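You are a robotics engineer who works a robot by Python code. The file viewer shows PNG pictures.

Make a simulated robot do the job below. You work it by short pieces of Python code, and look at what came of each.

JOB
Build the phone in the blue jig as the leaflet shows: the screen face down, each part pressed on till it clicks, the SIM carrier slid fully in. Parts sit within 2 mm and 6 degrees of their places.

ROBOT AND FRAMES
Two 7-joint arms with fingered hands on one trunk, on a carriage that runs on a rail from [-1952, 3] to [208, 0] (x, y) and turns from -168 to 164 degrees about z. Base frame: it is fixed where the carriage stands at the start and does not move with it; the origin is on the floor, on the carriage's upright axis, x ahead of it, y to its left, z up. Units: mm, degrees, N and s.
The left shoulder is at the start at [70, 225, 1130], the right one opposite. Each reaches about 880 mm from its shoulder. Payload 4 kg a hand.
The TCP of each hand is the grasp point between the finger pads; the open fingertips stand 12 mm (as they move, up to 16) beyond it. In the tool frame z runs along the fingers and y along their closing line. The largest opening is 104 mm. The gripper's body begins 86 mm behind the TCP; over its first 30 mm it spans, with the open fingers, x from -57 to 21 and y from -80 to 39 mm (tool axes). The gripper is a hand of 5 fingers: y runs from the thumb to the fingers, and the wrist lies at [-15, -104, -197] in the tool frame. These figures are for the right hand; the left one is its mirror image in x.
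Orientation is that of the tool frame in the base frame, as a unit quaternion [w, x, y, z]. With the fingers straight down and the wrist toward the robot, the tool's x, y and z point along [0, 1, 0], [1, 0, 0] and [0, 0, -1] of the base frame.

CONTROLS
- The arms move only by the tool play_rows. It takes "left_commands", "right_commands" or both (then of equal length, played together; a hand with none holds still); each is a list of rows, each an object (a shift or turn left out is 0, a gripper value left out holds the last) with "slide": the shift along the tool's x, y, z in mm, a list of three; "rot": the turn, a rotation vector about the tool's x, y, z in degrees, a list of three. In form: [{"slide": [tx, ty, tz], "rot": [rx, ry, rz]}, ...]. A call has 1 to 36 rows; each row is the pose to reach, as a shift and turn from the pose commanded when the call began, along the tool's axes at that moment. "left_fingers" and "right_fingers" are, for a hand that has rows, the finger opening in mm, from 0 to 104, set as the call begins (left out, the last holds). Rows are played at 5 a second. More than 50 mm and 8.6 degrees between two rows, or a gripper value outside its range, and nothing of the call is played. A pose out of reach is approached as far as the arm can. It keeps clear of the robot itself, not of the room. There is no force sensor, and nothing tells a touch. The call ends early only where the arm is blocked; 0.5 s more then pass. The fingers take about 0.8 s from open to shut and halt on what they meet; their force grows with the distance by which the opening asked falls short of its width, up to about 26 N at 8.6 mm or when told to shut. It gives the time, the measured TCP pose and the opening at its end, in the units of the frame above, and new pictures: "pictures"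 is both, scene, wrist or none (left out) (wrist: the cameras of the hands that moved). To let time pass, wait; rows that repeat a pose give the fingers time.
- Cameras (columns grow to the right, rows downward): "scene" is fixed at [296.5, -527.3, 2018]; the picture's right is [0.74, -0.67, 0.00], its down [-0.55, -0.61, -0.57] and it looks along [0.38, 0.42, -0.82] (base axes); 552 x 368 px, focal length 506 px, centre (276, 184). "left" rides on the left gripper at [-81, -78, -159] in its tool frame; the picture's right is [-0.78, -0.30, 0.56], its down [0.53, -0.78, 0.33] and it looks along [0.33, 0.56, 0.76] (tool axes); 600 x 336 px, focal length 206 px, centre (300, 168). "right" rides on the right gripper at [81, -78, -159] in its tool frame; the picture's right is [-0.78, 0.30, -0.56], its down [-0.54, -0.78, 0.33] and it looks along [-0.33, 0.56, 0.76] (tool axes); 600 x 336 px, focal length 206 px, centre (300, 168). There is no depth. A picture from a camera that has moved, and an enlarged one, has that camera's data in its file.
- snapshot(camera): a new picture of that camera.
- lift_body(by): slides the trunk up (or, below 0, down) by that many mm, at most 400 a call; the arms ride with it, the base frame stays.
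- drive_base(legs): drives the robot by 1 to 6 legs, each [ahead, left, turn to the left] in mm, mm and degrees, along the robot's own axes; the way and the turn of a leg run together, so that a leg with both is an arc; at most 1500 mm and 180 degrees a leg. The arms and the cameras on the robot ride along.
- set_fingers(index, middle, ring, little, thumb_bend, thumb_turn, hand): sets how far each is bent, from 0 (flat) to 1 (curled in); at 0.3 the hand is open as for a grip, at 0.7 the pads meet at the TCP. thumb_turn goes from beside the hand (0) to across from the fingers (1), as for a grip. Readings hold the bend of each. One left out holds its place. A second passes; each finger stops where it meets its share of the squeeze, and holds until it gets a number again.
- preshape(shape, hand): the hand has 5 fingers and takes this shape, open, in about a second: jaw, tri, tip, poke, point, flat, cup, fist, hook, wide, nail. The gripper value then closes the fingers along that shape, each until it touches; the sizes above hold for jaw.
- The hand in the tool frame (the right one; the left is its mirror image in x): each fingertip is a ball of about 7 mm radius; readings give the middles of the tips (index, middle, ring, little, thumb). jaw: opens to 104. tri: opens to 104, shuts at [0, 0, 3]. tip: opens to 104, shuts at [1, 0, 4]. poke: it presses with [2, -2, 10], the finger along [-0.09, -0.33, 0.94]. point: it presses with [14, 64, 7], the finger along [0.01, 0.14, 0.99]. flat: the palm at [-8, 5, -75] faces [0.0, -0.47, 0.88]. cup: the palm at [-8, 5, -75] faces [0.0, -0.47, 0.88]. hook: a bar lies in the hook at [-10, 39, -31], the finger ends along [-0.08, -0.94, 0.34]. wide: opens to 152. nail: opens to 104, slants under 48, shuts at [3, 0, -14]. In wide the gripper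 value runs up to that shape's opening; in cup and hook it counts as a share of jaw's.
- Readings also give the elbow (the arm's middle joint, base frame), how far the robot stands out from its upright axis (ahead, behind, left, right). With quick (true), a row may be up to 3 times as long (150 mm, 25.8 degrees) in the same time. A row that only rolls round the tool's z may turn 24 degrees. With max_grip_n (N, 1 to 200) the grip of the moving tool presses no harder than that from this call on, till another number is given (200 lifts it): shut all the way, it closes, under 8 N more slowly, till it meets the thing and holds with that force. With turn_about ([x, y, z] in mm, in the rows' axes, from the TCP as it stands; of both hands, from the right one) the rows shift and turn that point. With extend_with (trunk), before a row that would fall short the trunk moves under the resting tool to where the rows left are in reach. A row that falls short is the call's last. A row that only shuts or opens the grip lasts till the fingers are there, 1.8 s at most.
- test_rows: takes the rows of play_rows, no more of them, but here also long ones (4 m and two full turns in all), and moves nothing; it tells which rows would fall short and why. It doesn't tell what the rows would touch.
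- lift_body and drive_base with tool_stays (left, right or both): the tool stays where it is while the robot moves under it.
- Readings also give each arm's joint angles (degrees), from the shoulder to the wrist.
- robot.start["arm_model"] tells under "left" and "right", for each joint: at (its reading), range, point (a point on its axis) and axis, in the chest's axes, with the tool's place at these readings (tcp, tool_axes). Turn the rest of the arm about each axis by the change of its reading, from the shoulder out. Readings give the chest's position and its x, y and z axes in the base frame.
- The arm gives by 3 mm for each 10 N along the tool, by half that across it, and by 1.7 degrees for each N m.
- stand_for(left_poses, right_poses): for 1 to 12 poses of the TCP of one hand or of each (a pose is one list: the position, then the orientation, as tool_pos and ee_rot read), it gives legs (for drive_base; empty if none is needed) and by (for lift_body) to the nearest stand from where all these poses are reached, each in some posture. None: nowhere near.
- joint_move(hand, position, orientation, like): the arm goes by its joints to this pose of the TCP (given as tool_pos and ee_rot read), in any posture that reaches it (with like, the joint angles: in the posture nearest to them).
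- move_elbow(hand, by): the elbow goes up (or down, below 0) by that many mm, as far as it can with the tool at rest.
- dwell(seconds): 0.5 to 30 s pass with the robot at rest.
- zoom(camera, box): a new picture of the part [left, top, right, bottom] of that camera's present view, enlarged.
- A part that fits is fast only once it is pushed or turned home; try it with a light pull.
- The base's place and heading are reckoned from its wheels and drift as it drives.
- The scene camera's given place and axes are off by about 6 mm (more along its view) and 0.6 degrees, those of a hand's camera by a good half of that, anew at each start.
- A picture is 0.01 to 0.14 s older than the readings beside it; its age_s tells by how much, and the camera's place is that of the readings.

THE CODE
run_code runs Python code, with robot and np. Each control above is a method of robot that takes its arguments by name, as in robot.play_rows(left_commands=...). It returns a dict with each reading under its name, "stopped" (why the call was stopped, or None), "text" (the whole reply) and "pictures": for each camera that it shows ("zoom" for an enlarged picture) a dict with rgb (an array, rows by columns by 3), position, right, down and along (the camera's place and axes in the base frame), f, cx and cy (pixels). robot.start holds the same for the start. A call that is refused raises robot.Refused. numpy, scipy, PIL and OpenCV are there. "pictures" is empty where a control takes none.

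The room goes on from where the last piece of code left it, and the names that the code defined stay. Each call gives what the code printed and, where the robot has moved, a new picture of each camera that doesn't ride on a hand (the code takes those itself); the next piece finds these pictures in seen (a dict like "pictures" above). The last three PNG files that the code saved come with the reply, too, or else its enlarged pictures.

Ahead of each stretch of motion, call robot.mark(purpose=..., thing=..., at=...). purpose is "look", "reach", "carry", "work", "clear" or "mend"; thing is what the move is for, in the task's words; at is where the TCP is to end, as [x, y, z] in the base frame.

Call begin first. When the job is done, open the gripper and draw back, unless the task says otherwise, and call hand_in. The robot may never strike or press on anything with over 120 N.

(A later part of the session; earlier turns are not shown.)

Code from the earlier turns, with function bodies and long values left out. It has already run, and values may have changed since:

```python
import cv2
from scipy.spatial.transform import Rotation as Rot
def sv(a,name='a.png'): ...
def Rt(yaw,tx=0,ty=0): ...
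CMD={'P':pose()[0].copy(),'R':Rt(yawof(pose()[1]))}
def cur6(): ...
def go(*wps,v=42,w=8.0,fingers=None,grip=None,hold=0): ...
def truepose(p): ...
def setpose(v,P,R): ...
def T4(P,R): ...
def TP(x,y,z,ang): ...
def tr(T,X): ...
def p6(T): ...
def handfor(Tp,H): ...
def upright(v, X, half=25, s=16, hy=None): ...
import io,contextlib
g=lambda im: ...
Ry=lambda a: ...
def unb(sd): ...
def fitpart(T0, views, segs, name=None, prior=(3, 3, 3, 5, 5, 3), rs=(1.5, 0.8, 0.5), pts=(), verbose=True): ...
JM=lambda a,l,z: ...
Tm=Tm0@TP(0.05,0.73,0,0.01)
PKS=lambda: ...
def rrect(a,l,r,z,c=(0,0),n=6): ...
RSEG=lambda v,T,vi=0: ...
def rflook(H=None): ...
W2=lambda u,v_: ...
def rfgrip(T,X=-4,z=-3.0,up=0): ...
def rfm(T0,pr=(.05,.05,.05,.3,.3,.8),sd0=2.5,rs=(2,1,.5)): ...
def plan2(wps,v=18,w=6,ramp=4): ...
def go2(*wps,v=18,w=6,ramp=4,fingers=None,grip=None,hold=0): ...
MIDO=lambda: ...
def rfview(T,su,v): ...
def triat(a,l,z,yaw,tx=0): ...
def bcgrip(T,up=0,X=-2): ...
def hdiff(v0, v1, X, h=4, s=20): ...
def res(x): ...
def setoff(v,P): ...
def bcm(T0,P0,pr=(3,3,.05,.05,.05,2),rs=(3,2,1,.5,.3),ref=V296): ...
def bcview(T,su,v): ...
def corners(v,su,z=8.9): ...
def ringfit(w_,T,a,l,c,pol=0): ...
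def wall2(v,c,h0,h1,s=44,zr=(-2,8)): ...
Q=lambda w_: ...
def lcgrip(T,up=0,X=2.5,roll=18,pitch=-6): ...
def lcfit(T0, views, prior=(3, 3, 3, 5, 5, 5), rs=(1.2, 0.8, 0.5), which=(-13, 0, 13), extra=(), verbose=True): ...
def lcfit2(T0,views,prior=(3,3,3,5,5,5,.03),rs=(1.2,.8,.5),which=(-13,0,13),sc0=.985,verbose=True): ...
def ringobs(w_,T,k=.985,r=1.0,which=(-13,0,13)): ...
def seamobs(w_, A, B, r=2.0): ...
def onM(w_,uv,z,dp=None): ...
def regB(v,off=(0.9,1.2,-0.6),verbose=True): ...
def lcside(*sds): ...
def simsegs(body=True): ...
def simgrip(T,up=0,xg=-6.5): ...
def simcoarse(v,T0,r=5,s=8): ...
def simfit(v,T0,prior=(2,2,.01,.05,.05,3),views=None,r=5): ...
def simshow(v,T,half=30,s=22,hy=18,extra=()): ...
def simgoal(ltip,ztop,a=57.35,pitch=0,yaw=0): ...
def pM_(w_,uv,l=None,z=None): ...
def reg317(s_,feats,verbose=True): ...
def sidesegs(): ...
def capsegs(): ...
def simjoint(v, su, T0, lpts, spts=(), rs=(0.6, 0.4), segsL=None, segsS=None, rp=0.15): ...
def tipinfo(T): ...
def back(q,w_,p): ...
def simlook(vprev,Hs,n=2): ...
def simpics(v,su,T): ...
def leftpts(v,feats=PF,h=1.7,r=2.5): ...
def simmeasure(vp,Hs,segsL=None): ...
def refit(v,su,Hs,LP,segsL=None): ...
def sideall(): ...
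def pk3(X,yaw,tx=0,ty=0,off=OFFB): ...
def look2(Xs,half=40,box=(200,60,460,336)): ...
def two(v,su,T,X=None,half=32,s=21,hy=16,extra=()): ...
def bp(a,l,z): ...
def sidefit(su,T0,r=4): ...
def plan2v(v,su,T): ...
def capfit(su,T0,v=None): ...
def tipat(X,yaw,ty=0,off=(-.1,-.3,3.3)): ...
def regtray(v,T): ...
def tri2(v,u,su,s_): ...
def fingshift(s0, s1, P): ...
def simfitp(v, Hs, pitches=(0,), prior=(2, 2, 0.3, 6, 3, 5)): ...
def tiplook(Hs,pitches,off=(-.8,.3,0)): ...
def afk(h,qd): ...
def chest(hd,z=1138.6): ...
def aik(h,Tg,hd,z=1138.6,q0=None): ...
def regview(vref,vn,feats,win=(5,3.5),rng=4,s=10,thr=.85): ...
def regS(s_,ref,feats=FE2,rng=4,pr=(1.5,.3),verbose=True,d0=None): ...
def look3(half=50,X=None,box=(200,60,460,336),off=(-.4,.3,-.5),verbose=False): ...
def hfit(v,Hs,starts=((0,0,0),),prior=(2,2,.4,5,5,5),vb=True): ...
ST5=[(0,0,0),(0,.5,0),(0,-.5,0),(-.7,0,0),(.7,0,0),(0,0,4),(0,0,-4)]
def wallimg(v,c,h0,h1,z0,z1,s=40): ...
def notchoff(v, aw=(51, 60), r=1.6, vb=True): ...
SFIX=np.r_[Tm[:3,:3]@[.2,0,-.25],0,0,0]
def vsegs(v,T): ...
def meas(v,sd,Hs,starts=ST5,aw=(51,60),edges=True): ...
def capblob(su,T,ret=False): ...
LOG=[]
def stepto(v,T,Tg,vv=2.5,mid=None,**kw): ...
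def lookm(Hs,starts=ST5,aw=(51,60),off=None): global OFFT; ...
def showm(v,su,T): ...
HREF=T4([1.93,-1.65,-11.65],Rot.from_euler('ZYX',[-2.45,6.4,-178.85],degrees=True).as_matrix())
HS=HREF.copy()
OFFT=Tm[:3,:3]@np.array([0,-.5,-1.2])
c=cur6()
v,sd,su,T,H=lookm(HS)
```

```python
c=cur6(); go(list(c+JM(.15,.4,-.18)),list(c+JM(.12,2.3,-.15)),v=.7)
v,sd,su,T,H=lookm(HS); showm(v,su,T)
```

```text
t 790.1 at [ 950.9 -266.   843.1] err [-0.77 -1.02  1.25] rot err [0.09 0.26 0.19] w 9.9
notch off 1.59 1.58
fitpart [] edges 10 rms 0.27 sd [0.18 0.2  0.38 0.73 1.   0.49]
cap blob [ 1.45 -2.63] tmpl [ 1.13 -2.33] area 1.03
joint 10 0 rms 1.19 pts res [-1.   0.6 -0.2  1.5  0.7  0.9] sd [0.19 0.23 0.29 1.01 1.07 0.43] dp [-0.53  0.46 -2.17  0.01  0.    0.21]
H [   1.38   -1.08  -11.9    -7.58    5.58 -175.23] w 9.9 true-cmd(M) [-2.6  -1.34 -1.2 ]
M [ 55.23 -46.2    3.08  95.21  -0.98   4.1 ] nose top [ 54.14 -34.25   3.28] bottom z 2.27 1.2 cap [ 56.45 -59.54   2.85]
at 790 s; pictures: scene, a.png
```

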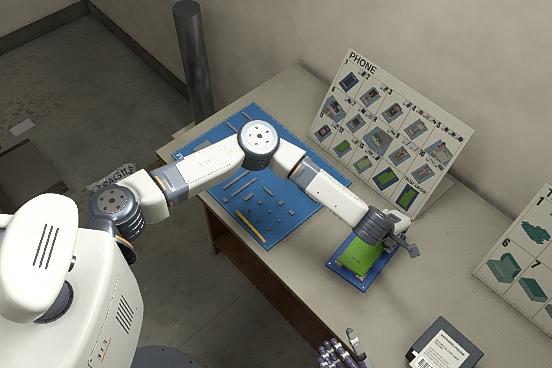

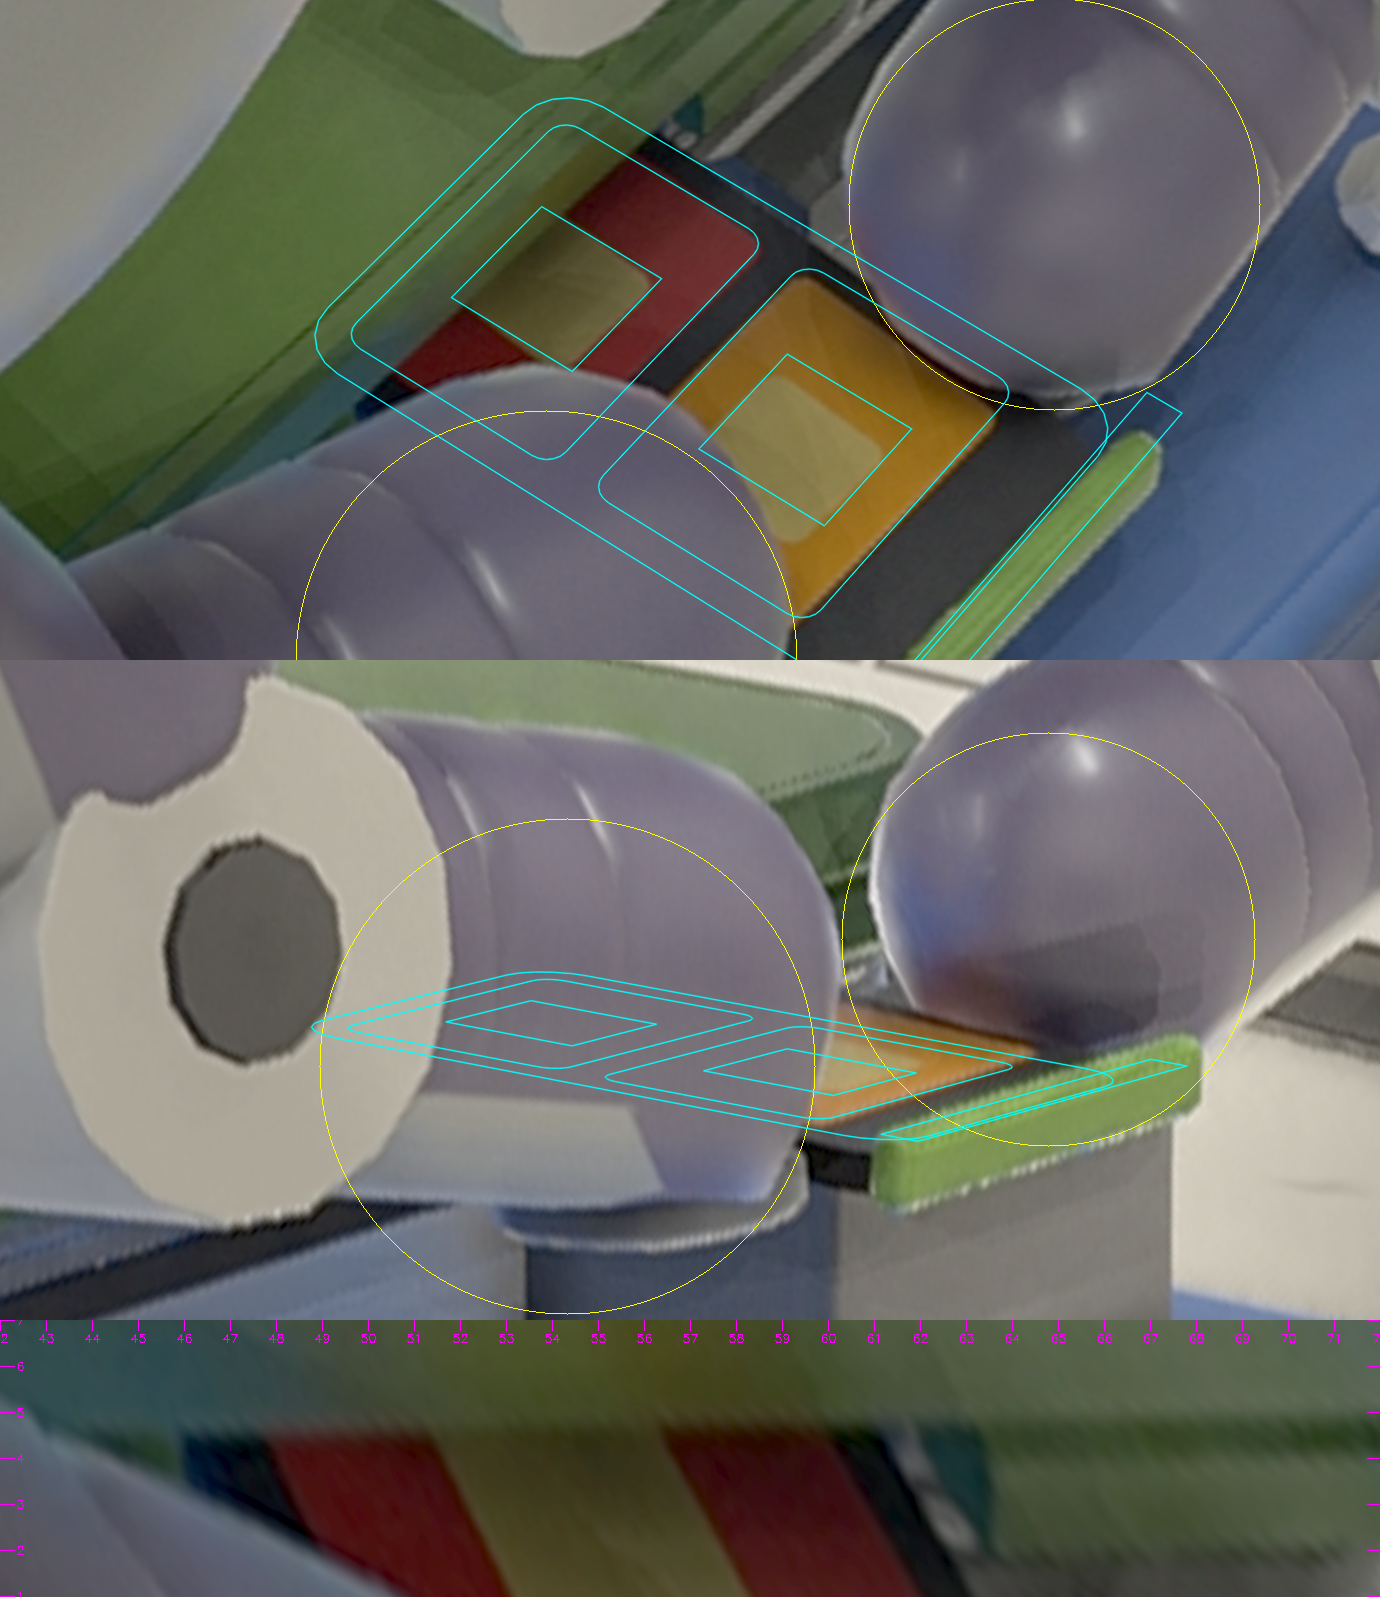

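```python
def wallc(v,h0=42,h1=72,s=46,zr=(0,8)):
    im=wall2(v,-38.6,h0,h1,s=s,zr=zr).astype(float); m=(im[...,0]>250)&(im[...,1]<5); o=np.clip((im-15)*1.9,0,255); o[m]=im[m]; return o.astype(np.uint8)
v['dp']=np.r_[CMD['P']+Tm[:3,:3]@np.array([-.5,-.5,-.9])-v['pose'][0],0,0,0]
sv(np.vstack([wallc(LOG[-3][0]),wallc(LOG[-2][0]),wallc(v)]),'a.png')
o=[]
for e in LOG[-3:]:
    s2=unb(e[1]); s2['dp']=s2['dp']+SFIX; o.append(g(upright(s2,tr(Tm,[57,-53,3]),23,30,7)['rgb']))
sv(np.vstack(o),'b.png')
```

```text
at 790 s; pictures: a.png, b.png
```

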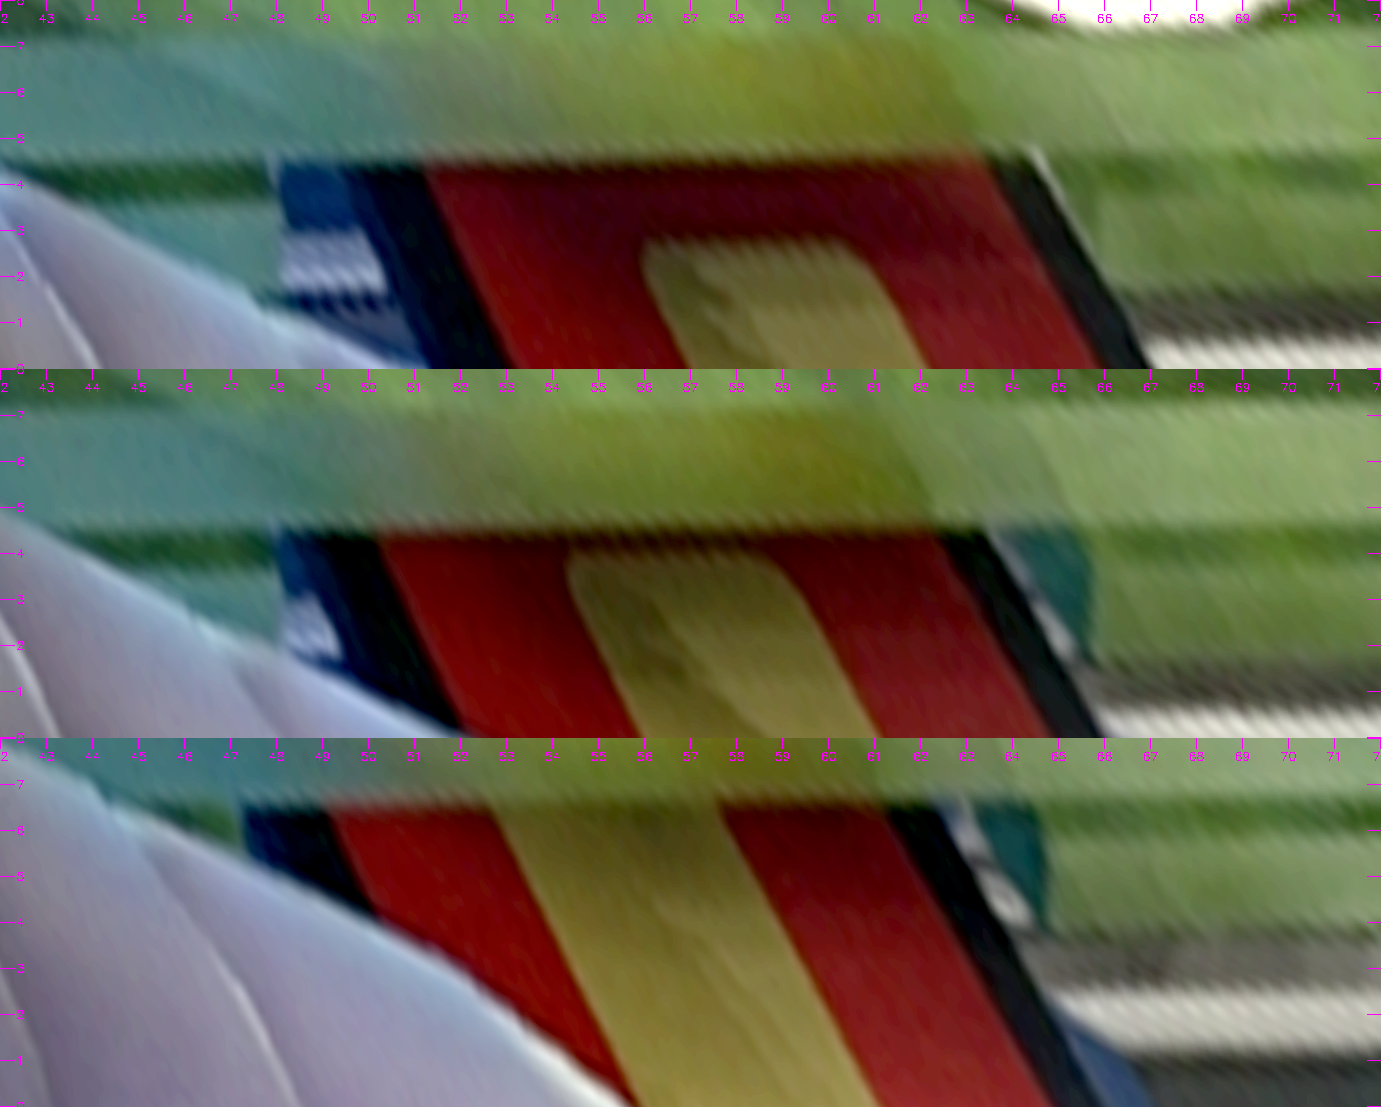

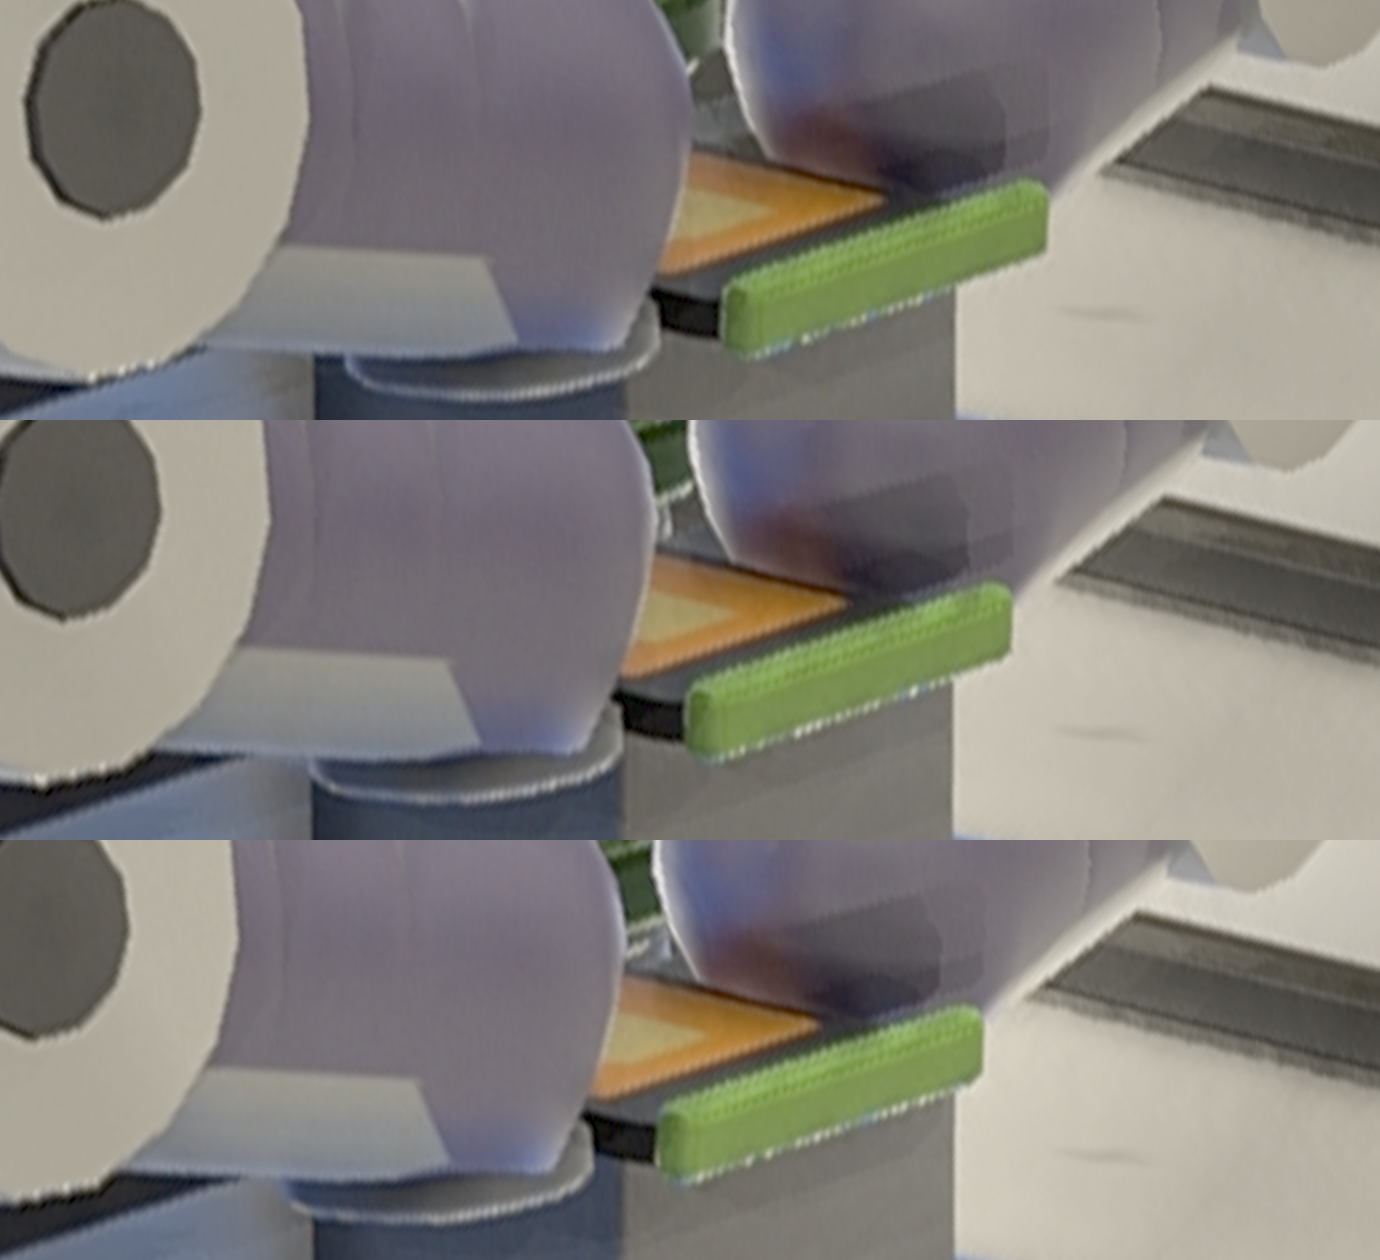

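```python
def inhandshift(va,vb,pts=((-3.9,-2,0),(-8,-5.5,0),(1,-5,0),(-12.7,-7,.5),(-12.7,5,.5)),H=None):
    H=HREF if H is None else H; a=dict(va); b=dict(vb); P0,R0_=np.zeros(3),np.eye(3)
    P0=np.array([900,-250,850.]); R0_=Rt(8.3)
    for w_ in (a,b): setpose(w_,P0,R0_); w_['dp']=np.zeros(6)
    Tt=T4(P0,R0_)@H; fs=[tr(Tt,p) for p in pts]+[P0+R0_@np.array(x) for x in ([-3,-16,-23],[-3,22,-22])]
    print('in-hand shift',[None if o is None else np.round(o[2:4],2).tolist() for o in regview(a,b,fs,(2.6,2.6),2,20,.8)])
    return g(upright(a,tr(Tt,[0,0,2]),22,16,14)['rgb']),g(upright(b,tr(Tt,[0,0,2]),22,16,14)['rgb'])
for i in (-4,-3,-2): a,b=inhandshift(LOG[i][0],LOG[i+1][0])
print('phone shift in side view',[None if o is None else np.round(o[2:4],2).tolist() for o in regview(LOG[-2][1],LOG[-1][1],[tr(Tm,x) for x in ([-83,-38,5],[-83,38,7],[45,15,9],[30,30,9],[0,-38.6,3],[-100,-60,-20])],(4,2.5),2,16,.8)])
sv(np.hstack([a,b]),'a.png')
```

```text
in-hand shift [[0.01, -0.02], [0.0, -0.0], [0.02, -0.01], [-0.0, 0.0], [0.01, 0.01], [0.0, 0.0], [-0.0, 0.0]]
in-hand shift [[0.01, 0.04], [-0.01, 0.02], [-0.01, 0.02], [0.01, 0.01], [0.06, 0.01], [0.01, -0.0], [-0.02, 0.01]]
in-hand shift [[0.23, 0.2], [0.27, 0.15], [0.25, 0.18], [0.32, 0.07], [0.26, 0.2], [0.15, 0.17], [0.01, 0.0]]
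phone shift in side view [[0.04, 0.02], [-0.01, 0.02], [1.44, -0.31], [-0.09, 0.02], [0.15, -0.05], [0.0, -0.0]]
at 790 s; pictures: a.png
```

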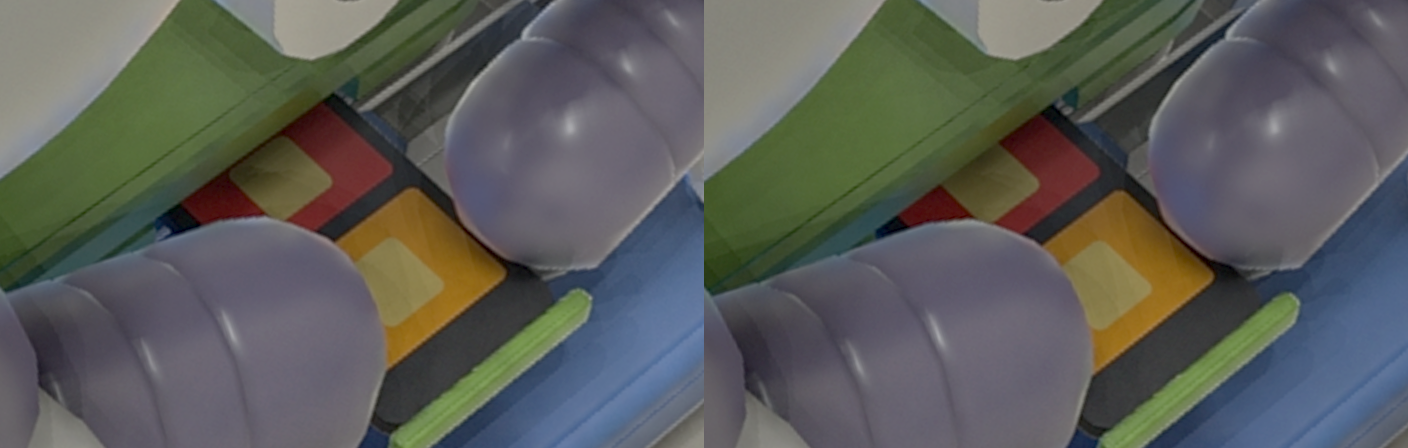

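```python
def notchoff(v,aw=(51,60),r=3,vb=True):
    u,z,im=wallimg(v,-38.6,42,72,-1,10); gr=cv2.GaussianBlur(im[...,1]-np.maximum(im[...,2],im[...,0]*.9),(0,0),3)
    p=gr[:,(u>aw[0])&(u<aw[1])].mean(1); d=np.gradient(p); k=abs(z-4.62)<r; i=np.where(k)[0][d[k].argmax()]; dz=z[i]-4.62
    p=gr[(z>3.7+dz)&(z<4.3+dz)].mean(0); d=-np.gradient(p); k=abs(u-48.03)<2; j=np.where(k)[0][d[k].argmax()]; da=u[j]-48.03+.1
    f2=cv2.GaussianBlur(im[...,0]-im[...,2]*.6,(0,0),3); p=f2[(z>2.3+dz)&(z<3.3+dz)].mean(0); d=np.gradient(p); k=abs(u-65.8-da)<.8; j=np.where(k)[0][d[k].argmax()]; db=u[j]-65.8
    if vb: print('notch off near',round(da,2),'far',round(db,2),'z',round(dz,2))
    return (MAN if MAN is not None else (da+db)/2 if abs(da-db)<.3 else da),dz
MAN=None
for e in LOG[:-1]: notchoff(e[0])
def hfit(v,Hs,starts=((0,0,0),),prior=(2,2,.4,5,5,5),vb=True):
    best=None
    for dx,dy,p in starts:
        H=Hs@T4([-5.5+dx,dy,-.8],Ry(p))@T4([5.5,0,.8],np.eye(3)); T=T4(*truepose(v))@H; o=io.StringIO(); sg=vsegs(v,T)
        with contextlib.redirect_stdout(o): T=fitpart(T,[v],sg,None,prior,(.6,.4,.3))
        s=o.getvalue().split(); sc=float(s[s.index('rms')+1])-.05*int(s[s.index('edges')+1])
        if best is None or sc<best[0]: best=(sc,(dx,dy,p),T,o.getvalue())
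    if vb: print(best[1],best[3].strip())
    return best[2]
HS=HREF@TP(-.35,0,0,0)
T,H,su=meas(v,sd,HS); LOG[-1]=(v,sd,T,H,CMD['P'].copy()); OFFT=truepose(v)[0]-CMD['P']; showm(v,su,T)
```

```text
notch off near -0.03 far -0.27 z -0.07
notch off near 0.05 far -0.25 z -0.07
notch off near 0.05 far -0.05 z -0.04
notch off near 1.37 far 1.48 z 2.0
fitpart [] edges 10 rms 0.28 sd [0.18 0.2  0.38 0.72 0.99 0.49]
cap blob [ 1.38 -2.46] tmpl [ 1.27 -2.33] area 1.05
joint 10 0 rms 1.15 pts res [-1.   0.5 -0.2  1.5  0.7  0.9] sd [0.19 0.23 0.29 1.   1.04 0.42] dp [-0.61  0.29 -2.09  0.01  0.    0.22]
H [   1.35   -1.16  -11.95   -7.2     5.59 -175.44] w 9.9 true-cmd(M) [-2.71 -1.5  -1.13]
M [ 55.04 -46.38   3.21  94.85  -0.99   3.86] nose top [ 54.02 -34.42   3.42] bottom z 2.38 1.37 cap [ 56.17 -59.73   2.98]
at 790 s; pictures: a.png
```

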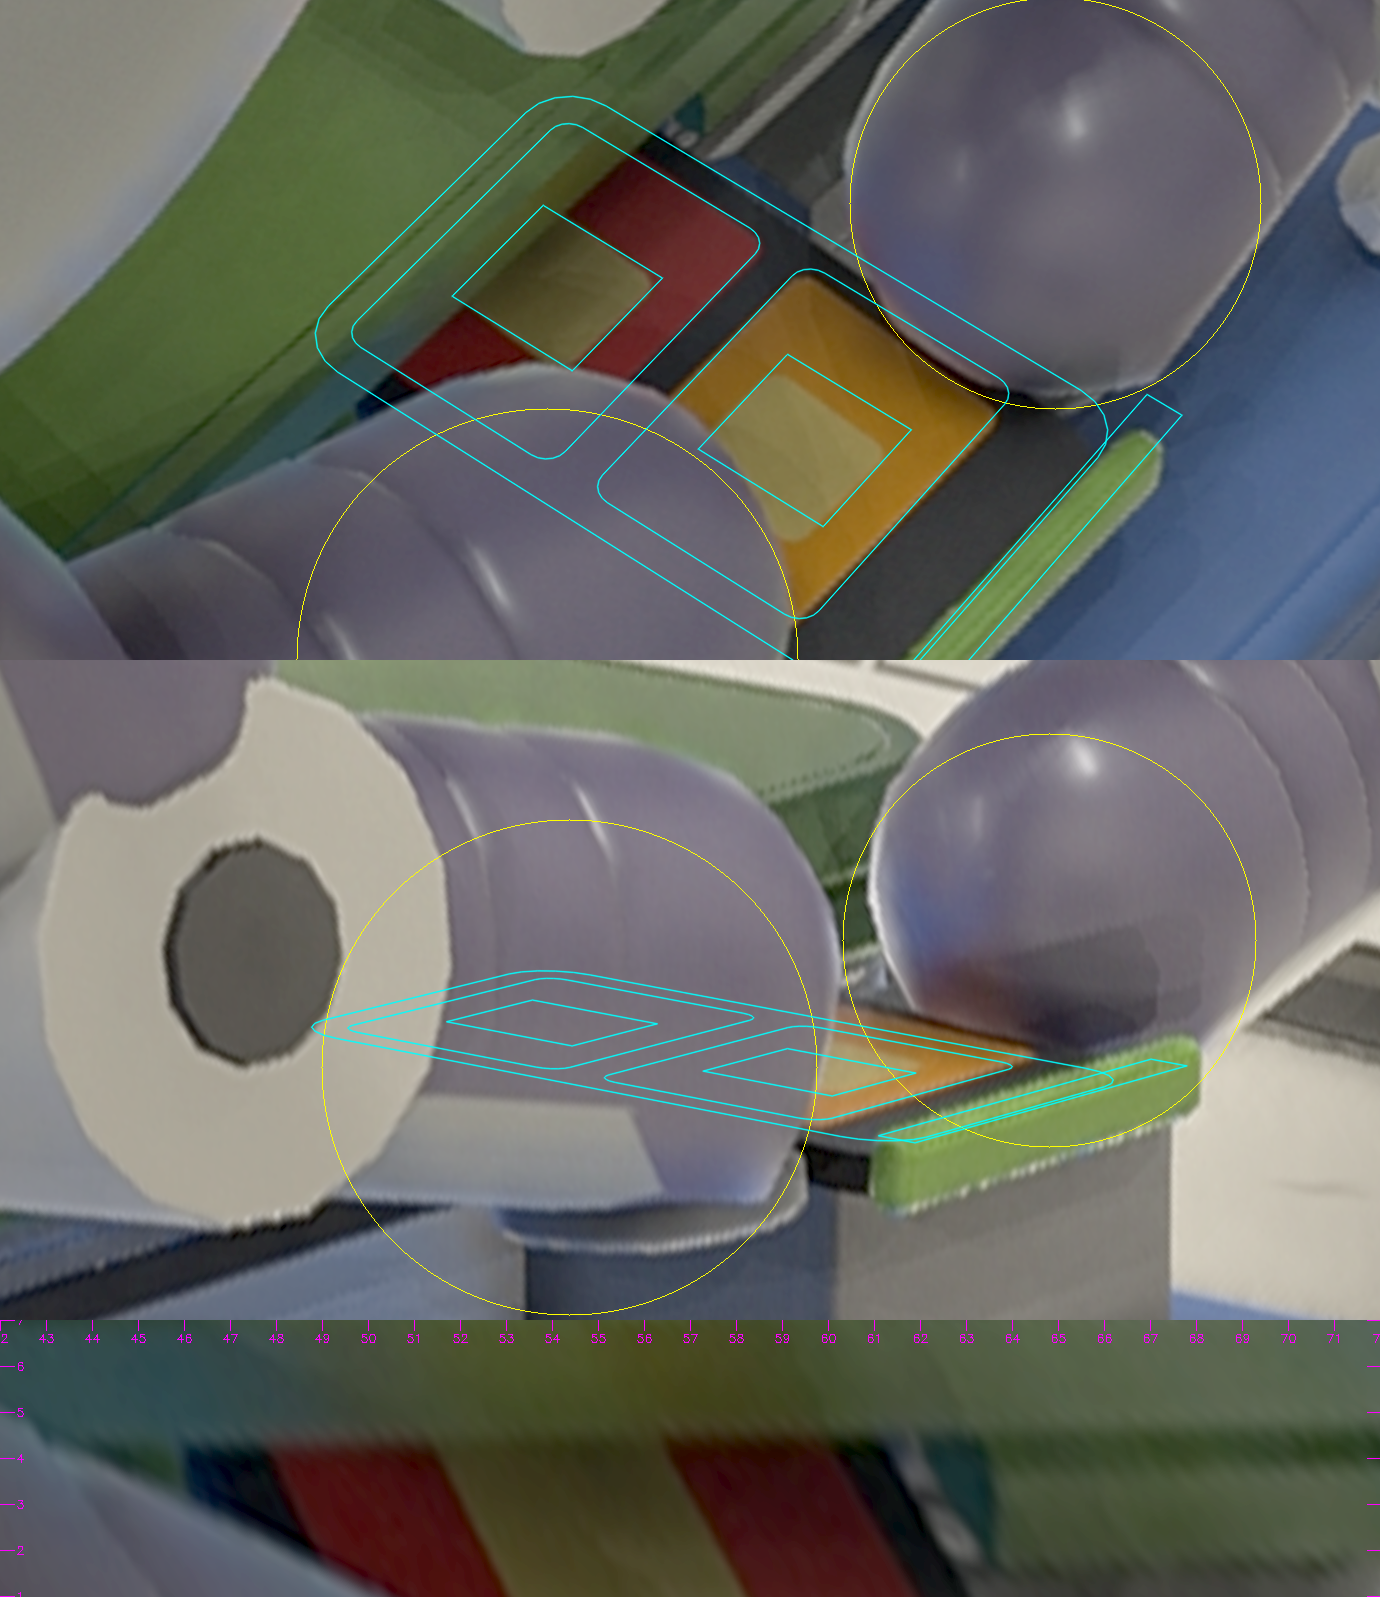

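```python
v['dp']=np.r_[CMD['P']+Tm[:3,:3]@np.array([-.5,-.5,-.9])-v['pose'][0],0,0,0]; MAN=-.9
T,H,su=meas(v,sd,HS); MAN=None; LOG[-1]=(v,sd,T,H,CMD['P'].copy()); OFFT=truepose(v)[0]-CMD['P']; showm(v,su,T)
def notchoff(v,aw=(51,60),r=3,vb=True):
    u,z,im=wallimg(v,-38.6,42,72,-1,10); gr=cv2.GaussianBlur(im[...,1]-np.maximum(im[...,2],im[...,0]*.9),(0,0),3)
    p=gr[:,(u>aw[0])&(u<aw[1])].mean(1); d=np.gradient(p); k=abs(z-4.62)<r; i=np.where(k)[0][d[k].argmax()]; dz=z[i]-4.62
    G=cv2.GaussianBlur(im,(0,0),3); isg=(G[...,1]>G[...,2]*1.25)&(G[...,1]>G[...,0]*1.08)&(G[...,0]>G[...,2]*.95)
    f2=G[...,0]-G[...,2]*.6; rows=(z>2.3+dz)&(z<3.4+dz); p=f2[rows].mean(0); d=np.gradient(p); ok=np.roll(isg[rows].mean(0)>.7,-14)
    k=(abs(u-65.8)<2.5)&ok; j=np.where(k)[0][d[k].argmax()]; db=u[j]-65.65
    if vb: print('notch off far',round(db,2),'z',round(dz,2))
    return (MAN if MAN is not None else db),dz
for e in LOG: notchoff(e[0])
```

```text
notch off near 1.37 far 1.48 z 2.0
fitpart [] edges 10 rms 0.28 sd [0.18 0.2  0.38 0.72 0.99 0.49]
cap blob [-0.02 -1.98] tmpl [ 0. -2.] area 1.06
joint 10 0 rms 0.50 pts res [ 0.2 -0.6  0.3 -0.  -0.2 -0.4] sd [0.11 0.12 0.16 0.54 0.79 0.3 ] dp [ 2.07  1.33 -3.23 -0.01 -0.   -0.06]
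H [   0.87   -2.32  -12.92   -2.11    5.62 -178.21] w 9.9 true-cmd(M) [ 0.09 -0.85 -2.25]
M [ 56.66 -46.07   3.06  89.5   -1.08   0.69] nose top [ 56.76 -34.07   3.28] bottom z 1.82 1.64 cap [ 56.54 -59.46   2.81]
Traceback (most recent call last):
  File "code584", line 11, in <module>
    for e in LOG: notchoff(e[0])
                  ~~~~~~~~^^^^^^
  File "code584", line 8, in notchoff
    k=(abs(u-65.8)<2.5)&ok; j=np.where(k)[0][d[k].argmax()]; db=u[j]-65.65
                                             ~~~~~~~~~~~^^
ValueError: attempt to get argmax of an empty sequence
at 790 s; pictures: a.png
```

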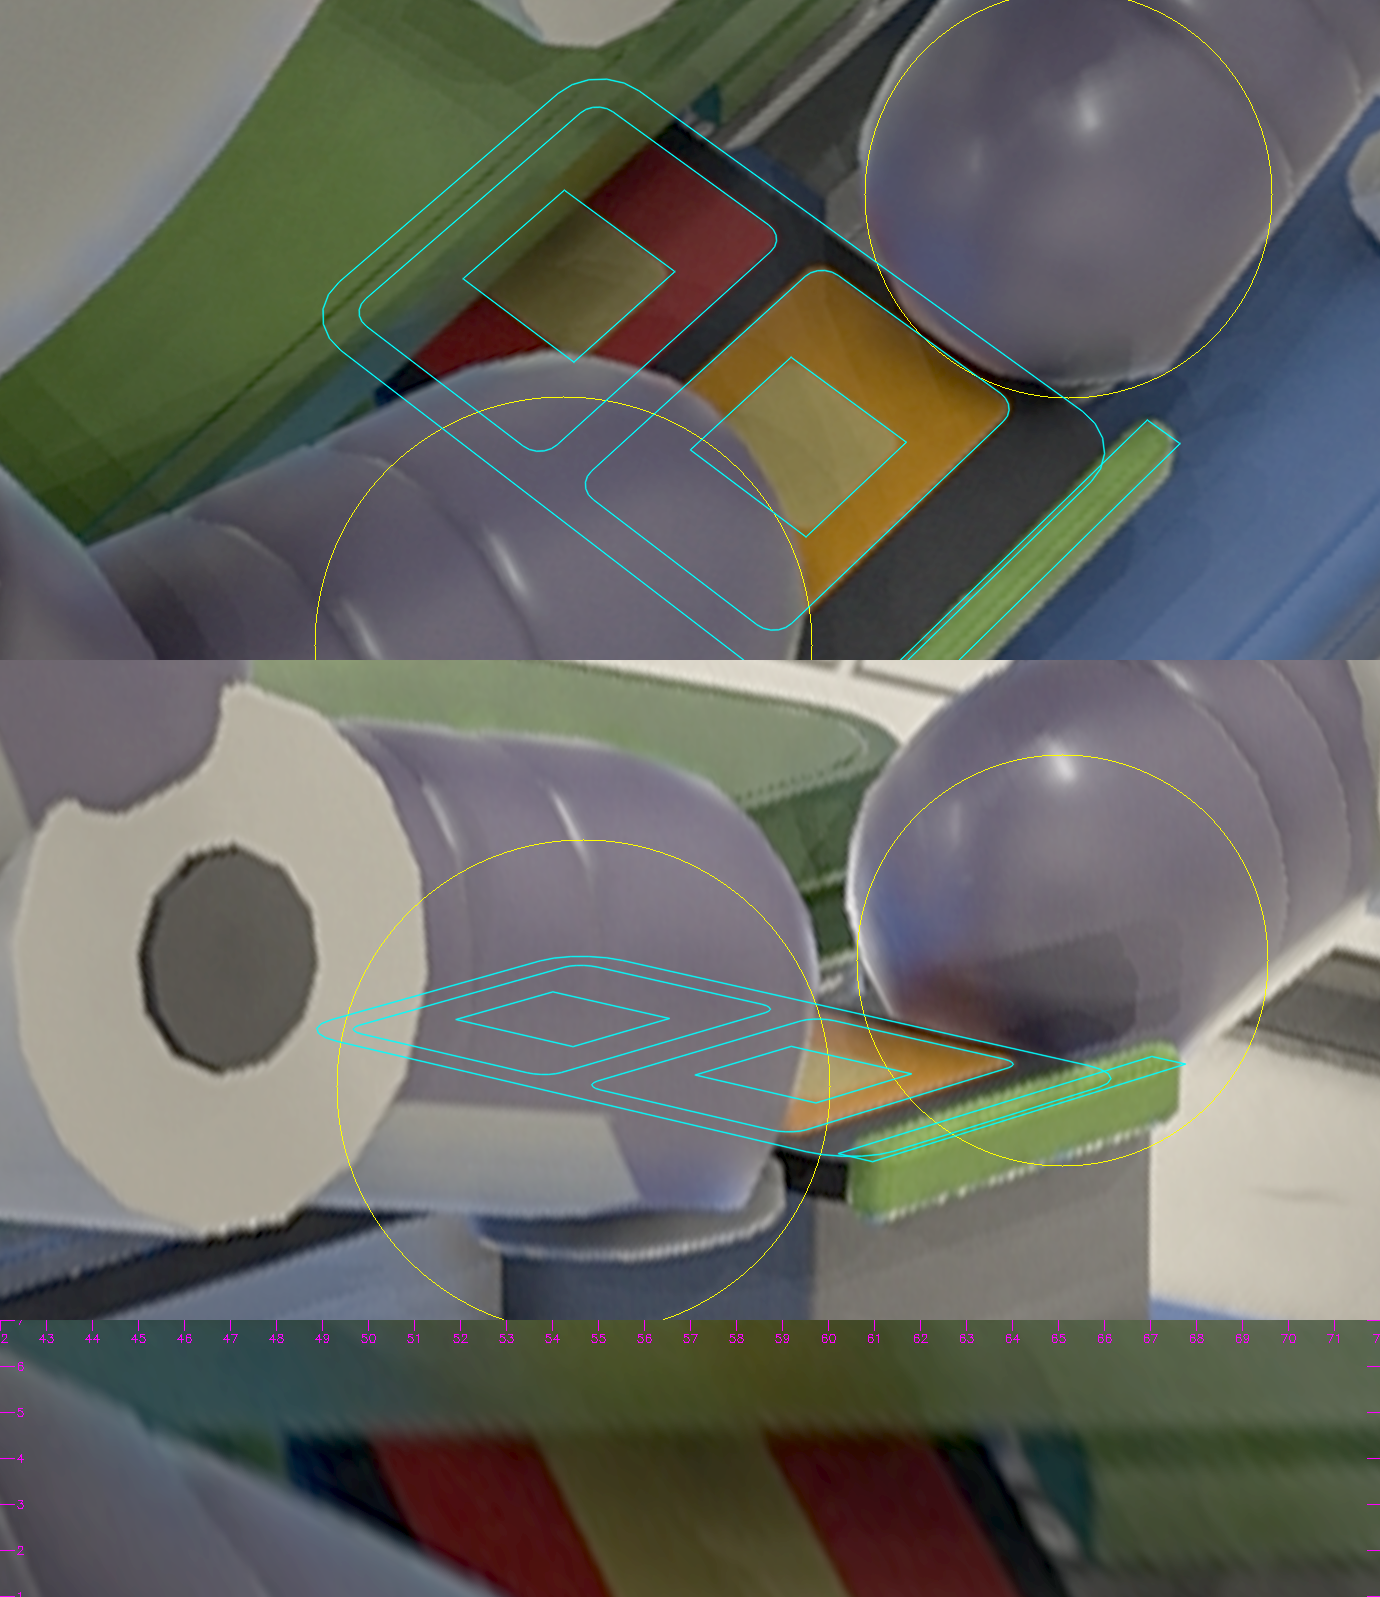

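```python
def notchoff(v,aw=(51,60),r=3,vb=True):
    u,z,im=wallimg(v,-38.6,42,72,-1,10); gr=cv2.GaussianBlur(im[...,1]-np.maximum(im[...,2],im[...,0]*.9),(0,0),3)
    p=gr[:,(u>aw[0])&(u<aw[1])].mean(1); d=np.gradient(p); k=abs(z-4.62)<r; i=np.where(k)[0][d[k].argmax()]; dz=z[i]-4.62
    G=cv2.GaussianBlur(im,(0,0),3); isg=(G[...,1]>G[...,2]*1.25)&(G[...,1]>G[...,0]*1.08)&(G[...,0]>G[...,2]*.95)
    f2=G[...,0]-G[...,2]*.6; rows=(z>2.3+dz)&(z<3.4+dz); p=f2[rows].mean(0); d=np.gradient(p); ok=np.roll(isg[rows].mean(0)>.7,-14)
    k=(abs(u-65.8)<2.5)&ok; db=u[np.where(k)[0][d[k].argmax()]]-65.65 if k.any() else 0
    if vb: print('notch off far',round(db,2),'z',round(dz,2))
    return (MAN if MAN is not None else db),dz
for e in LOG: notchoff(e[0])
c=cur6(); go(list(c+JM(.45,-1.3,-.25)),v=1)
OFFT=Tm[:3,:3]@np.array([-.4,-.3,-1.]); HS=HREF@TP(-.15,0,0,0)
v,sd,su,T,H=lookm(HS); showm(v,su,T); inhandshift(LOG[-3][0],v);
```

```text
notch off far 0 z -0.07
notch off far -0.1 z -0.07
notch off far 0.1 z -0.04
notch off far 0.12 z -0.04
t 790.6 at [ 950.9 -266.   843.2] err [-1.4  0.2  1.6] rot err [0.01 0.17 0.19] w 9.9
notch off far 0.95 z -0.95
fitpart [] edges 10 rms 0.28 sd [0.18 0.2  0.38 0.7  1.08 0.48]
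cap blob [-0.19 -0.11] tmpl [-0.17 -0.13] area 1.07
joint 10 0 rms 0.44 pts res [ 0.4 -0.3  0.1 -0.6 -0.3 -0.4] sd [0.11 0.12 0.16 0.53 0.84 0.3 ] dp [ 1.55  0.76 -2.06 -0.01 -0.   -0.09]
H [   1.27   -1.97  -12.08   -2.4     5.21 -178.93] w 9.9 true-cmd(M) [-0.99  0.05 -0.77]
M [ 56.41 -46.15   3.43  89.75  -0.66   0.  ] nose top [ 56.46 -34.15   3.57] bottom z 2.02 2.02 cap [ 56.35 -59.55   3.27]
in-hand shift [[0.22, 0.21], [0.27, 0.15], [0.25, 0.25], [0.31, 0.05], [0.31, 0.16], [0.19, 0.24], [-0.0, 0.01]]
at 791 s; pictures: scene, a.png
```

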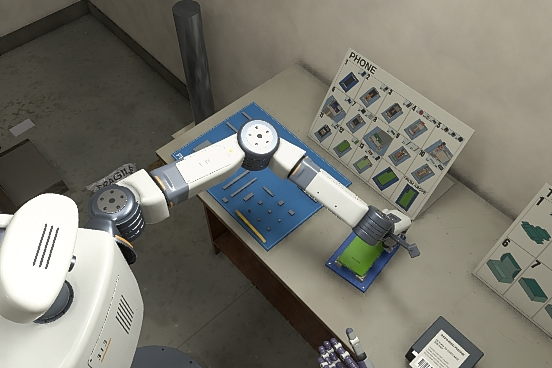

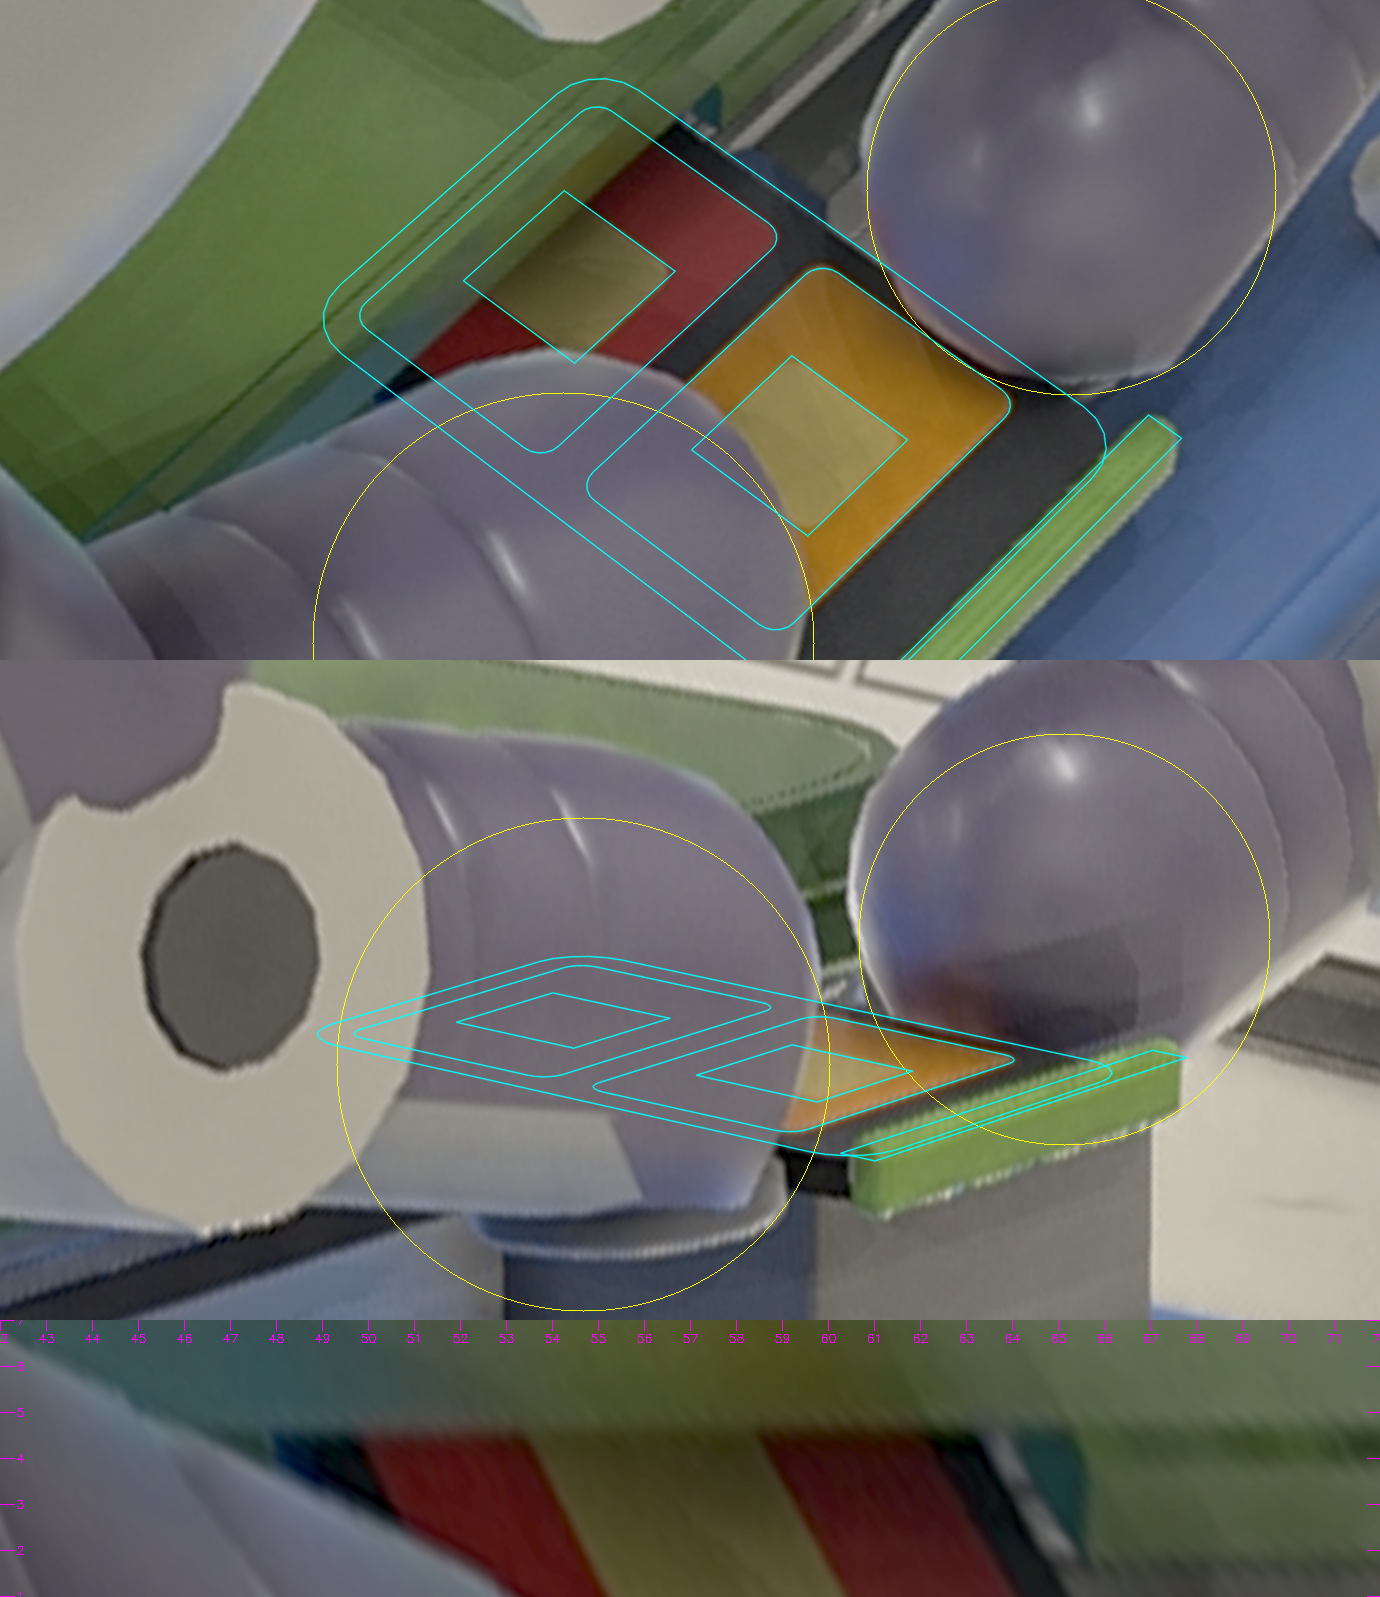

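```python
c=cur6(); go(list(c+JM(.5,.2,-.65)),v=1)
OFFT=Tm[:3,:3]@np.array([-.9,-.3,-.7]); HS=HREF@TP(-.35,0,0,0)
v,sd,su,T,H=lookm(HS); showm(v,su,T); inhandshift(LOG[-2][0],v);
```

```text
t 791.1 at [ 951.2 -266.7  841.5] err [-1.56 -0.77  0.55] rot err [0.09 0.26 0.19] w 9.8
notch off far 0.75 z -1.2
fitpart [] edges 11 rms 0.27 sd [0.18 0.2  0.38 0.72 1.03 0.49]
cap blob [-0.24  0.56] tmpl [-0.23  0.53] area 1.05
joint 11 0 rms 0.42 pts res [ 0.5 -0.1  0.  -0.8 -0.3 -0.4] sd [0.11 0.12 0.15 0.54 0.84 0.31] dp [ 0.65  0.55 -1.98  0.   -0.   -0.09]
H [   1.54   -1.84  -11.76   -2.64    6.31 -179.25] w 9.8 true-cmd(M) [-1.07  0.28 -0.67]
M [ 56.97 -45.49   2.54  90.05  -1.74  -0.37] nose top [ 56.96 -33.49   2.91] bottom z 1.31 1.4 cap [ 56.98 -58.88   2.14]
in-hand shift [[-0.05, -0.03], [-0.07, -0.01], [-0.07, -0.07], [-0.07, -0.01], [-0.06, 0.03], [0.0, 0.04], [-0.04, 0.0]]
at 791 s; pictures: scene, a.png
```

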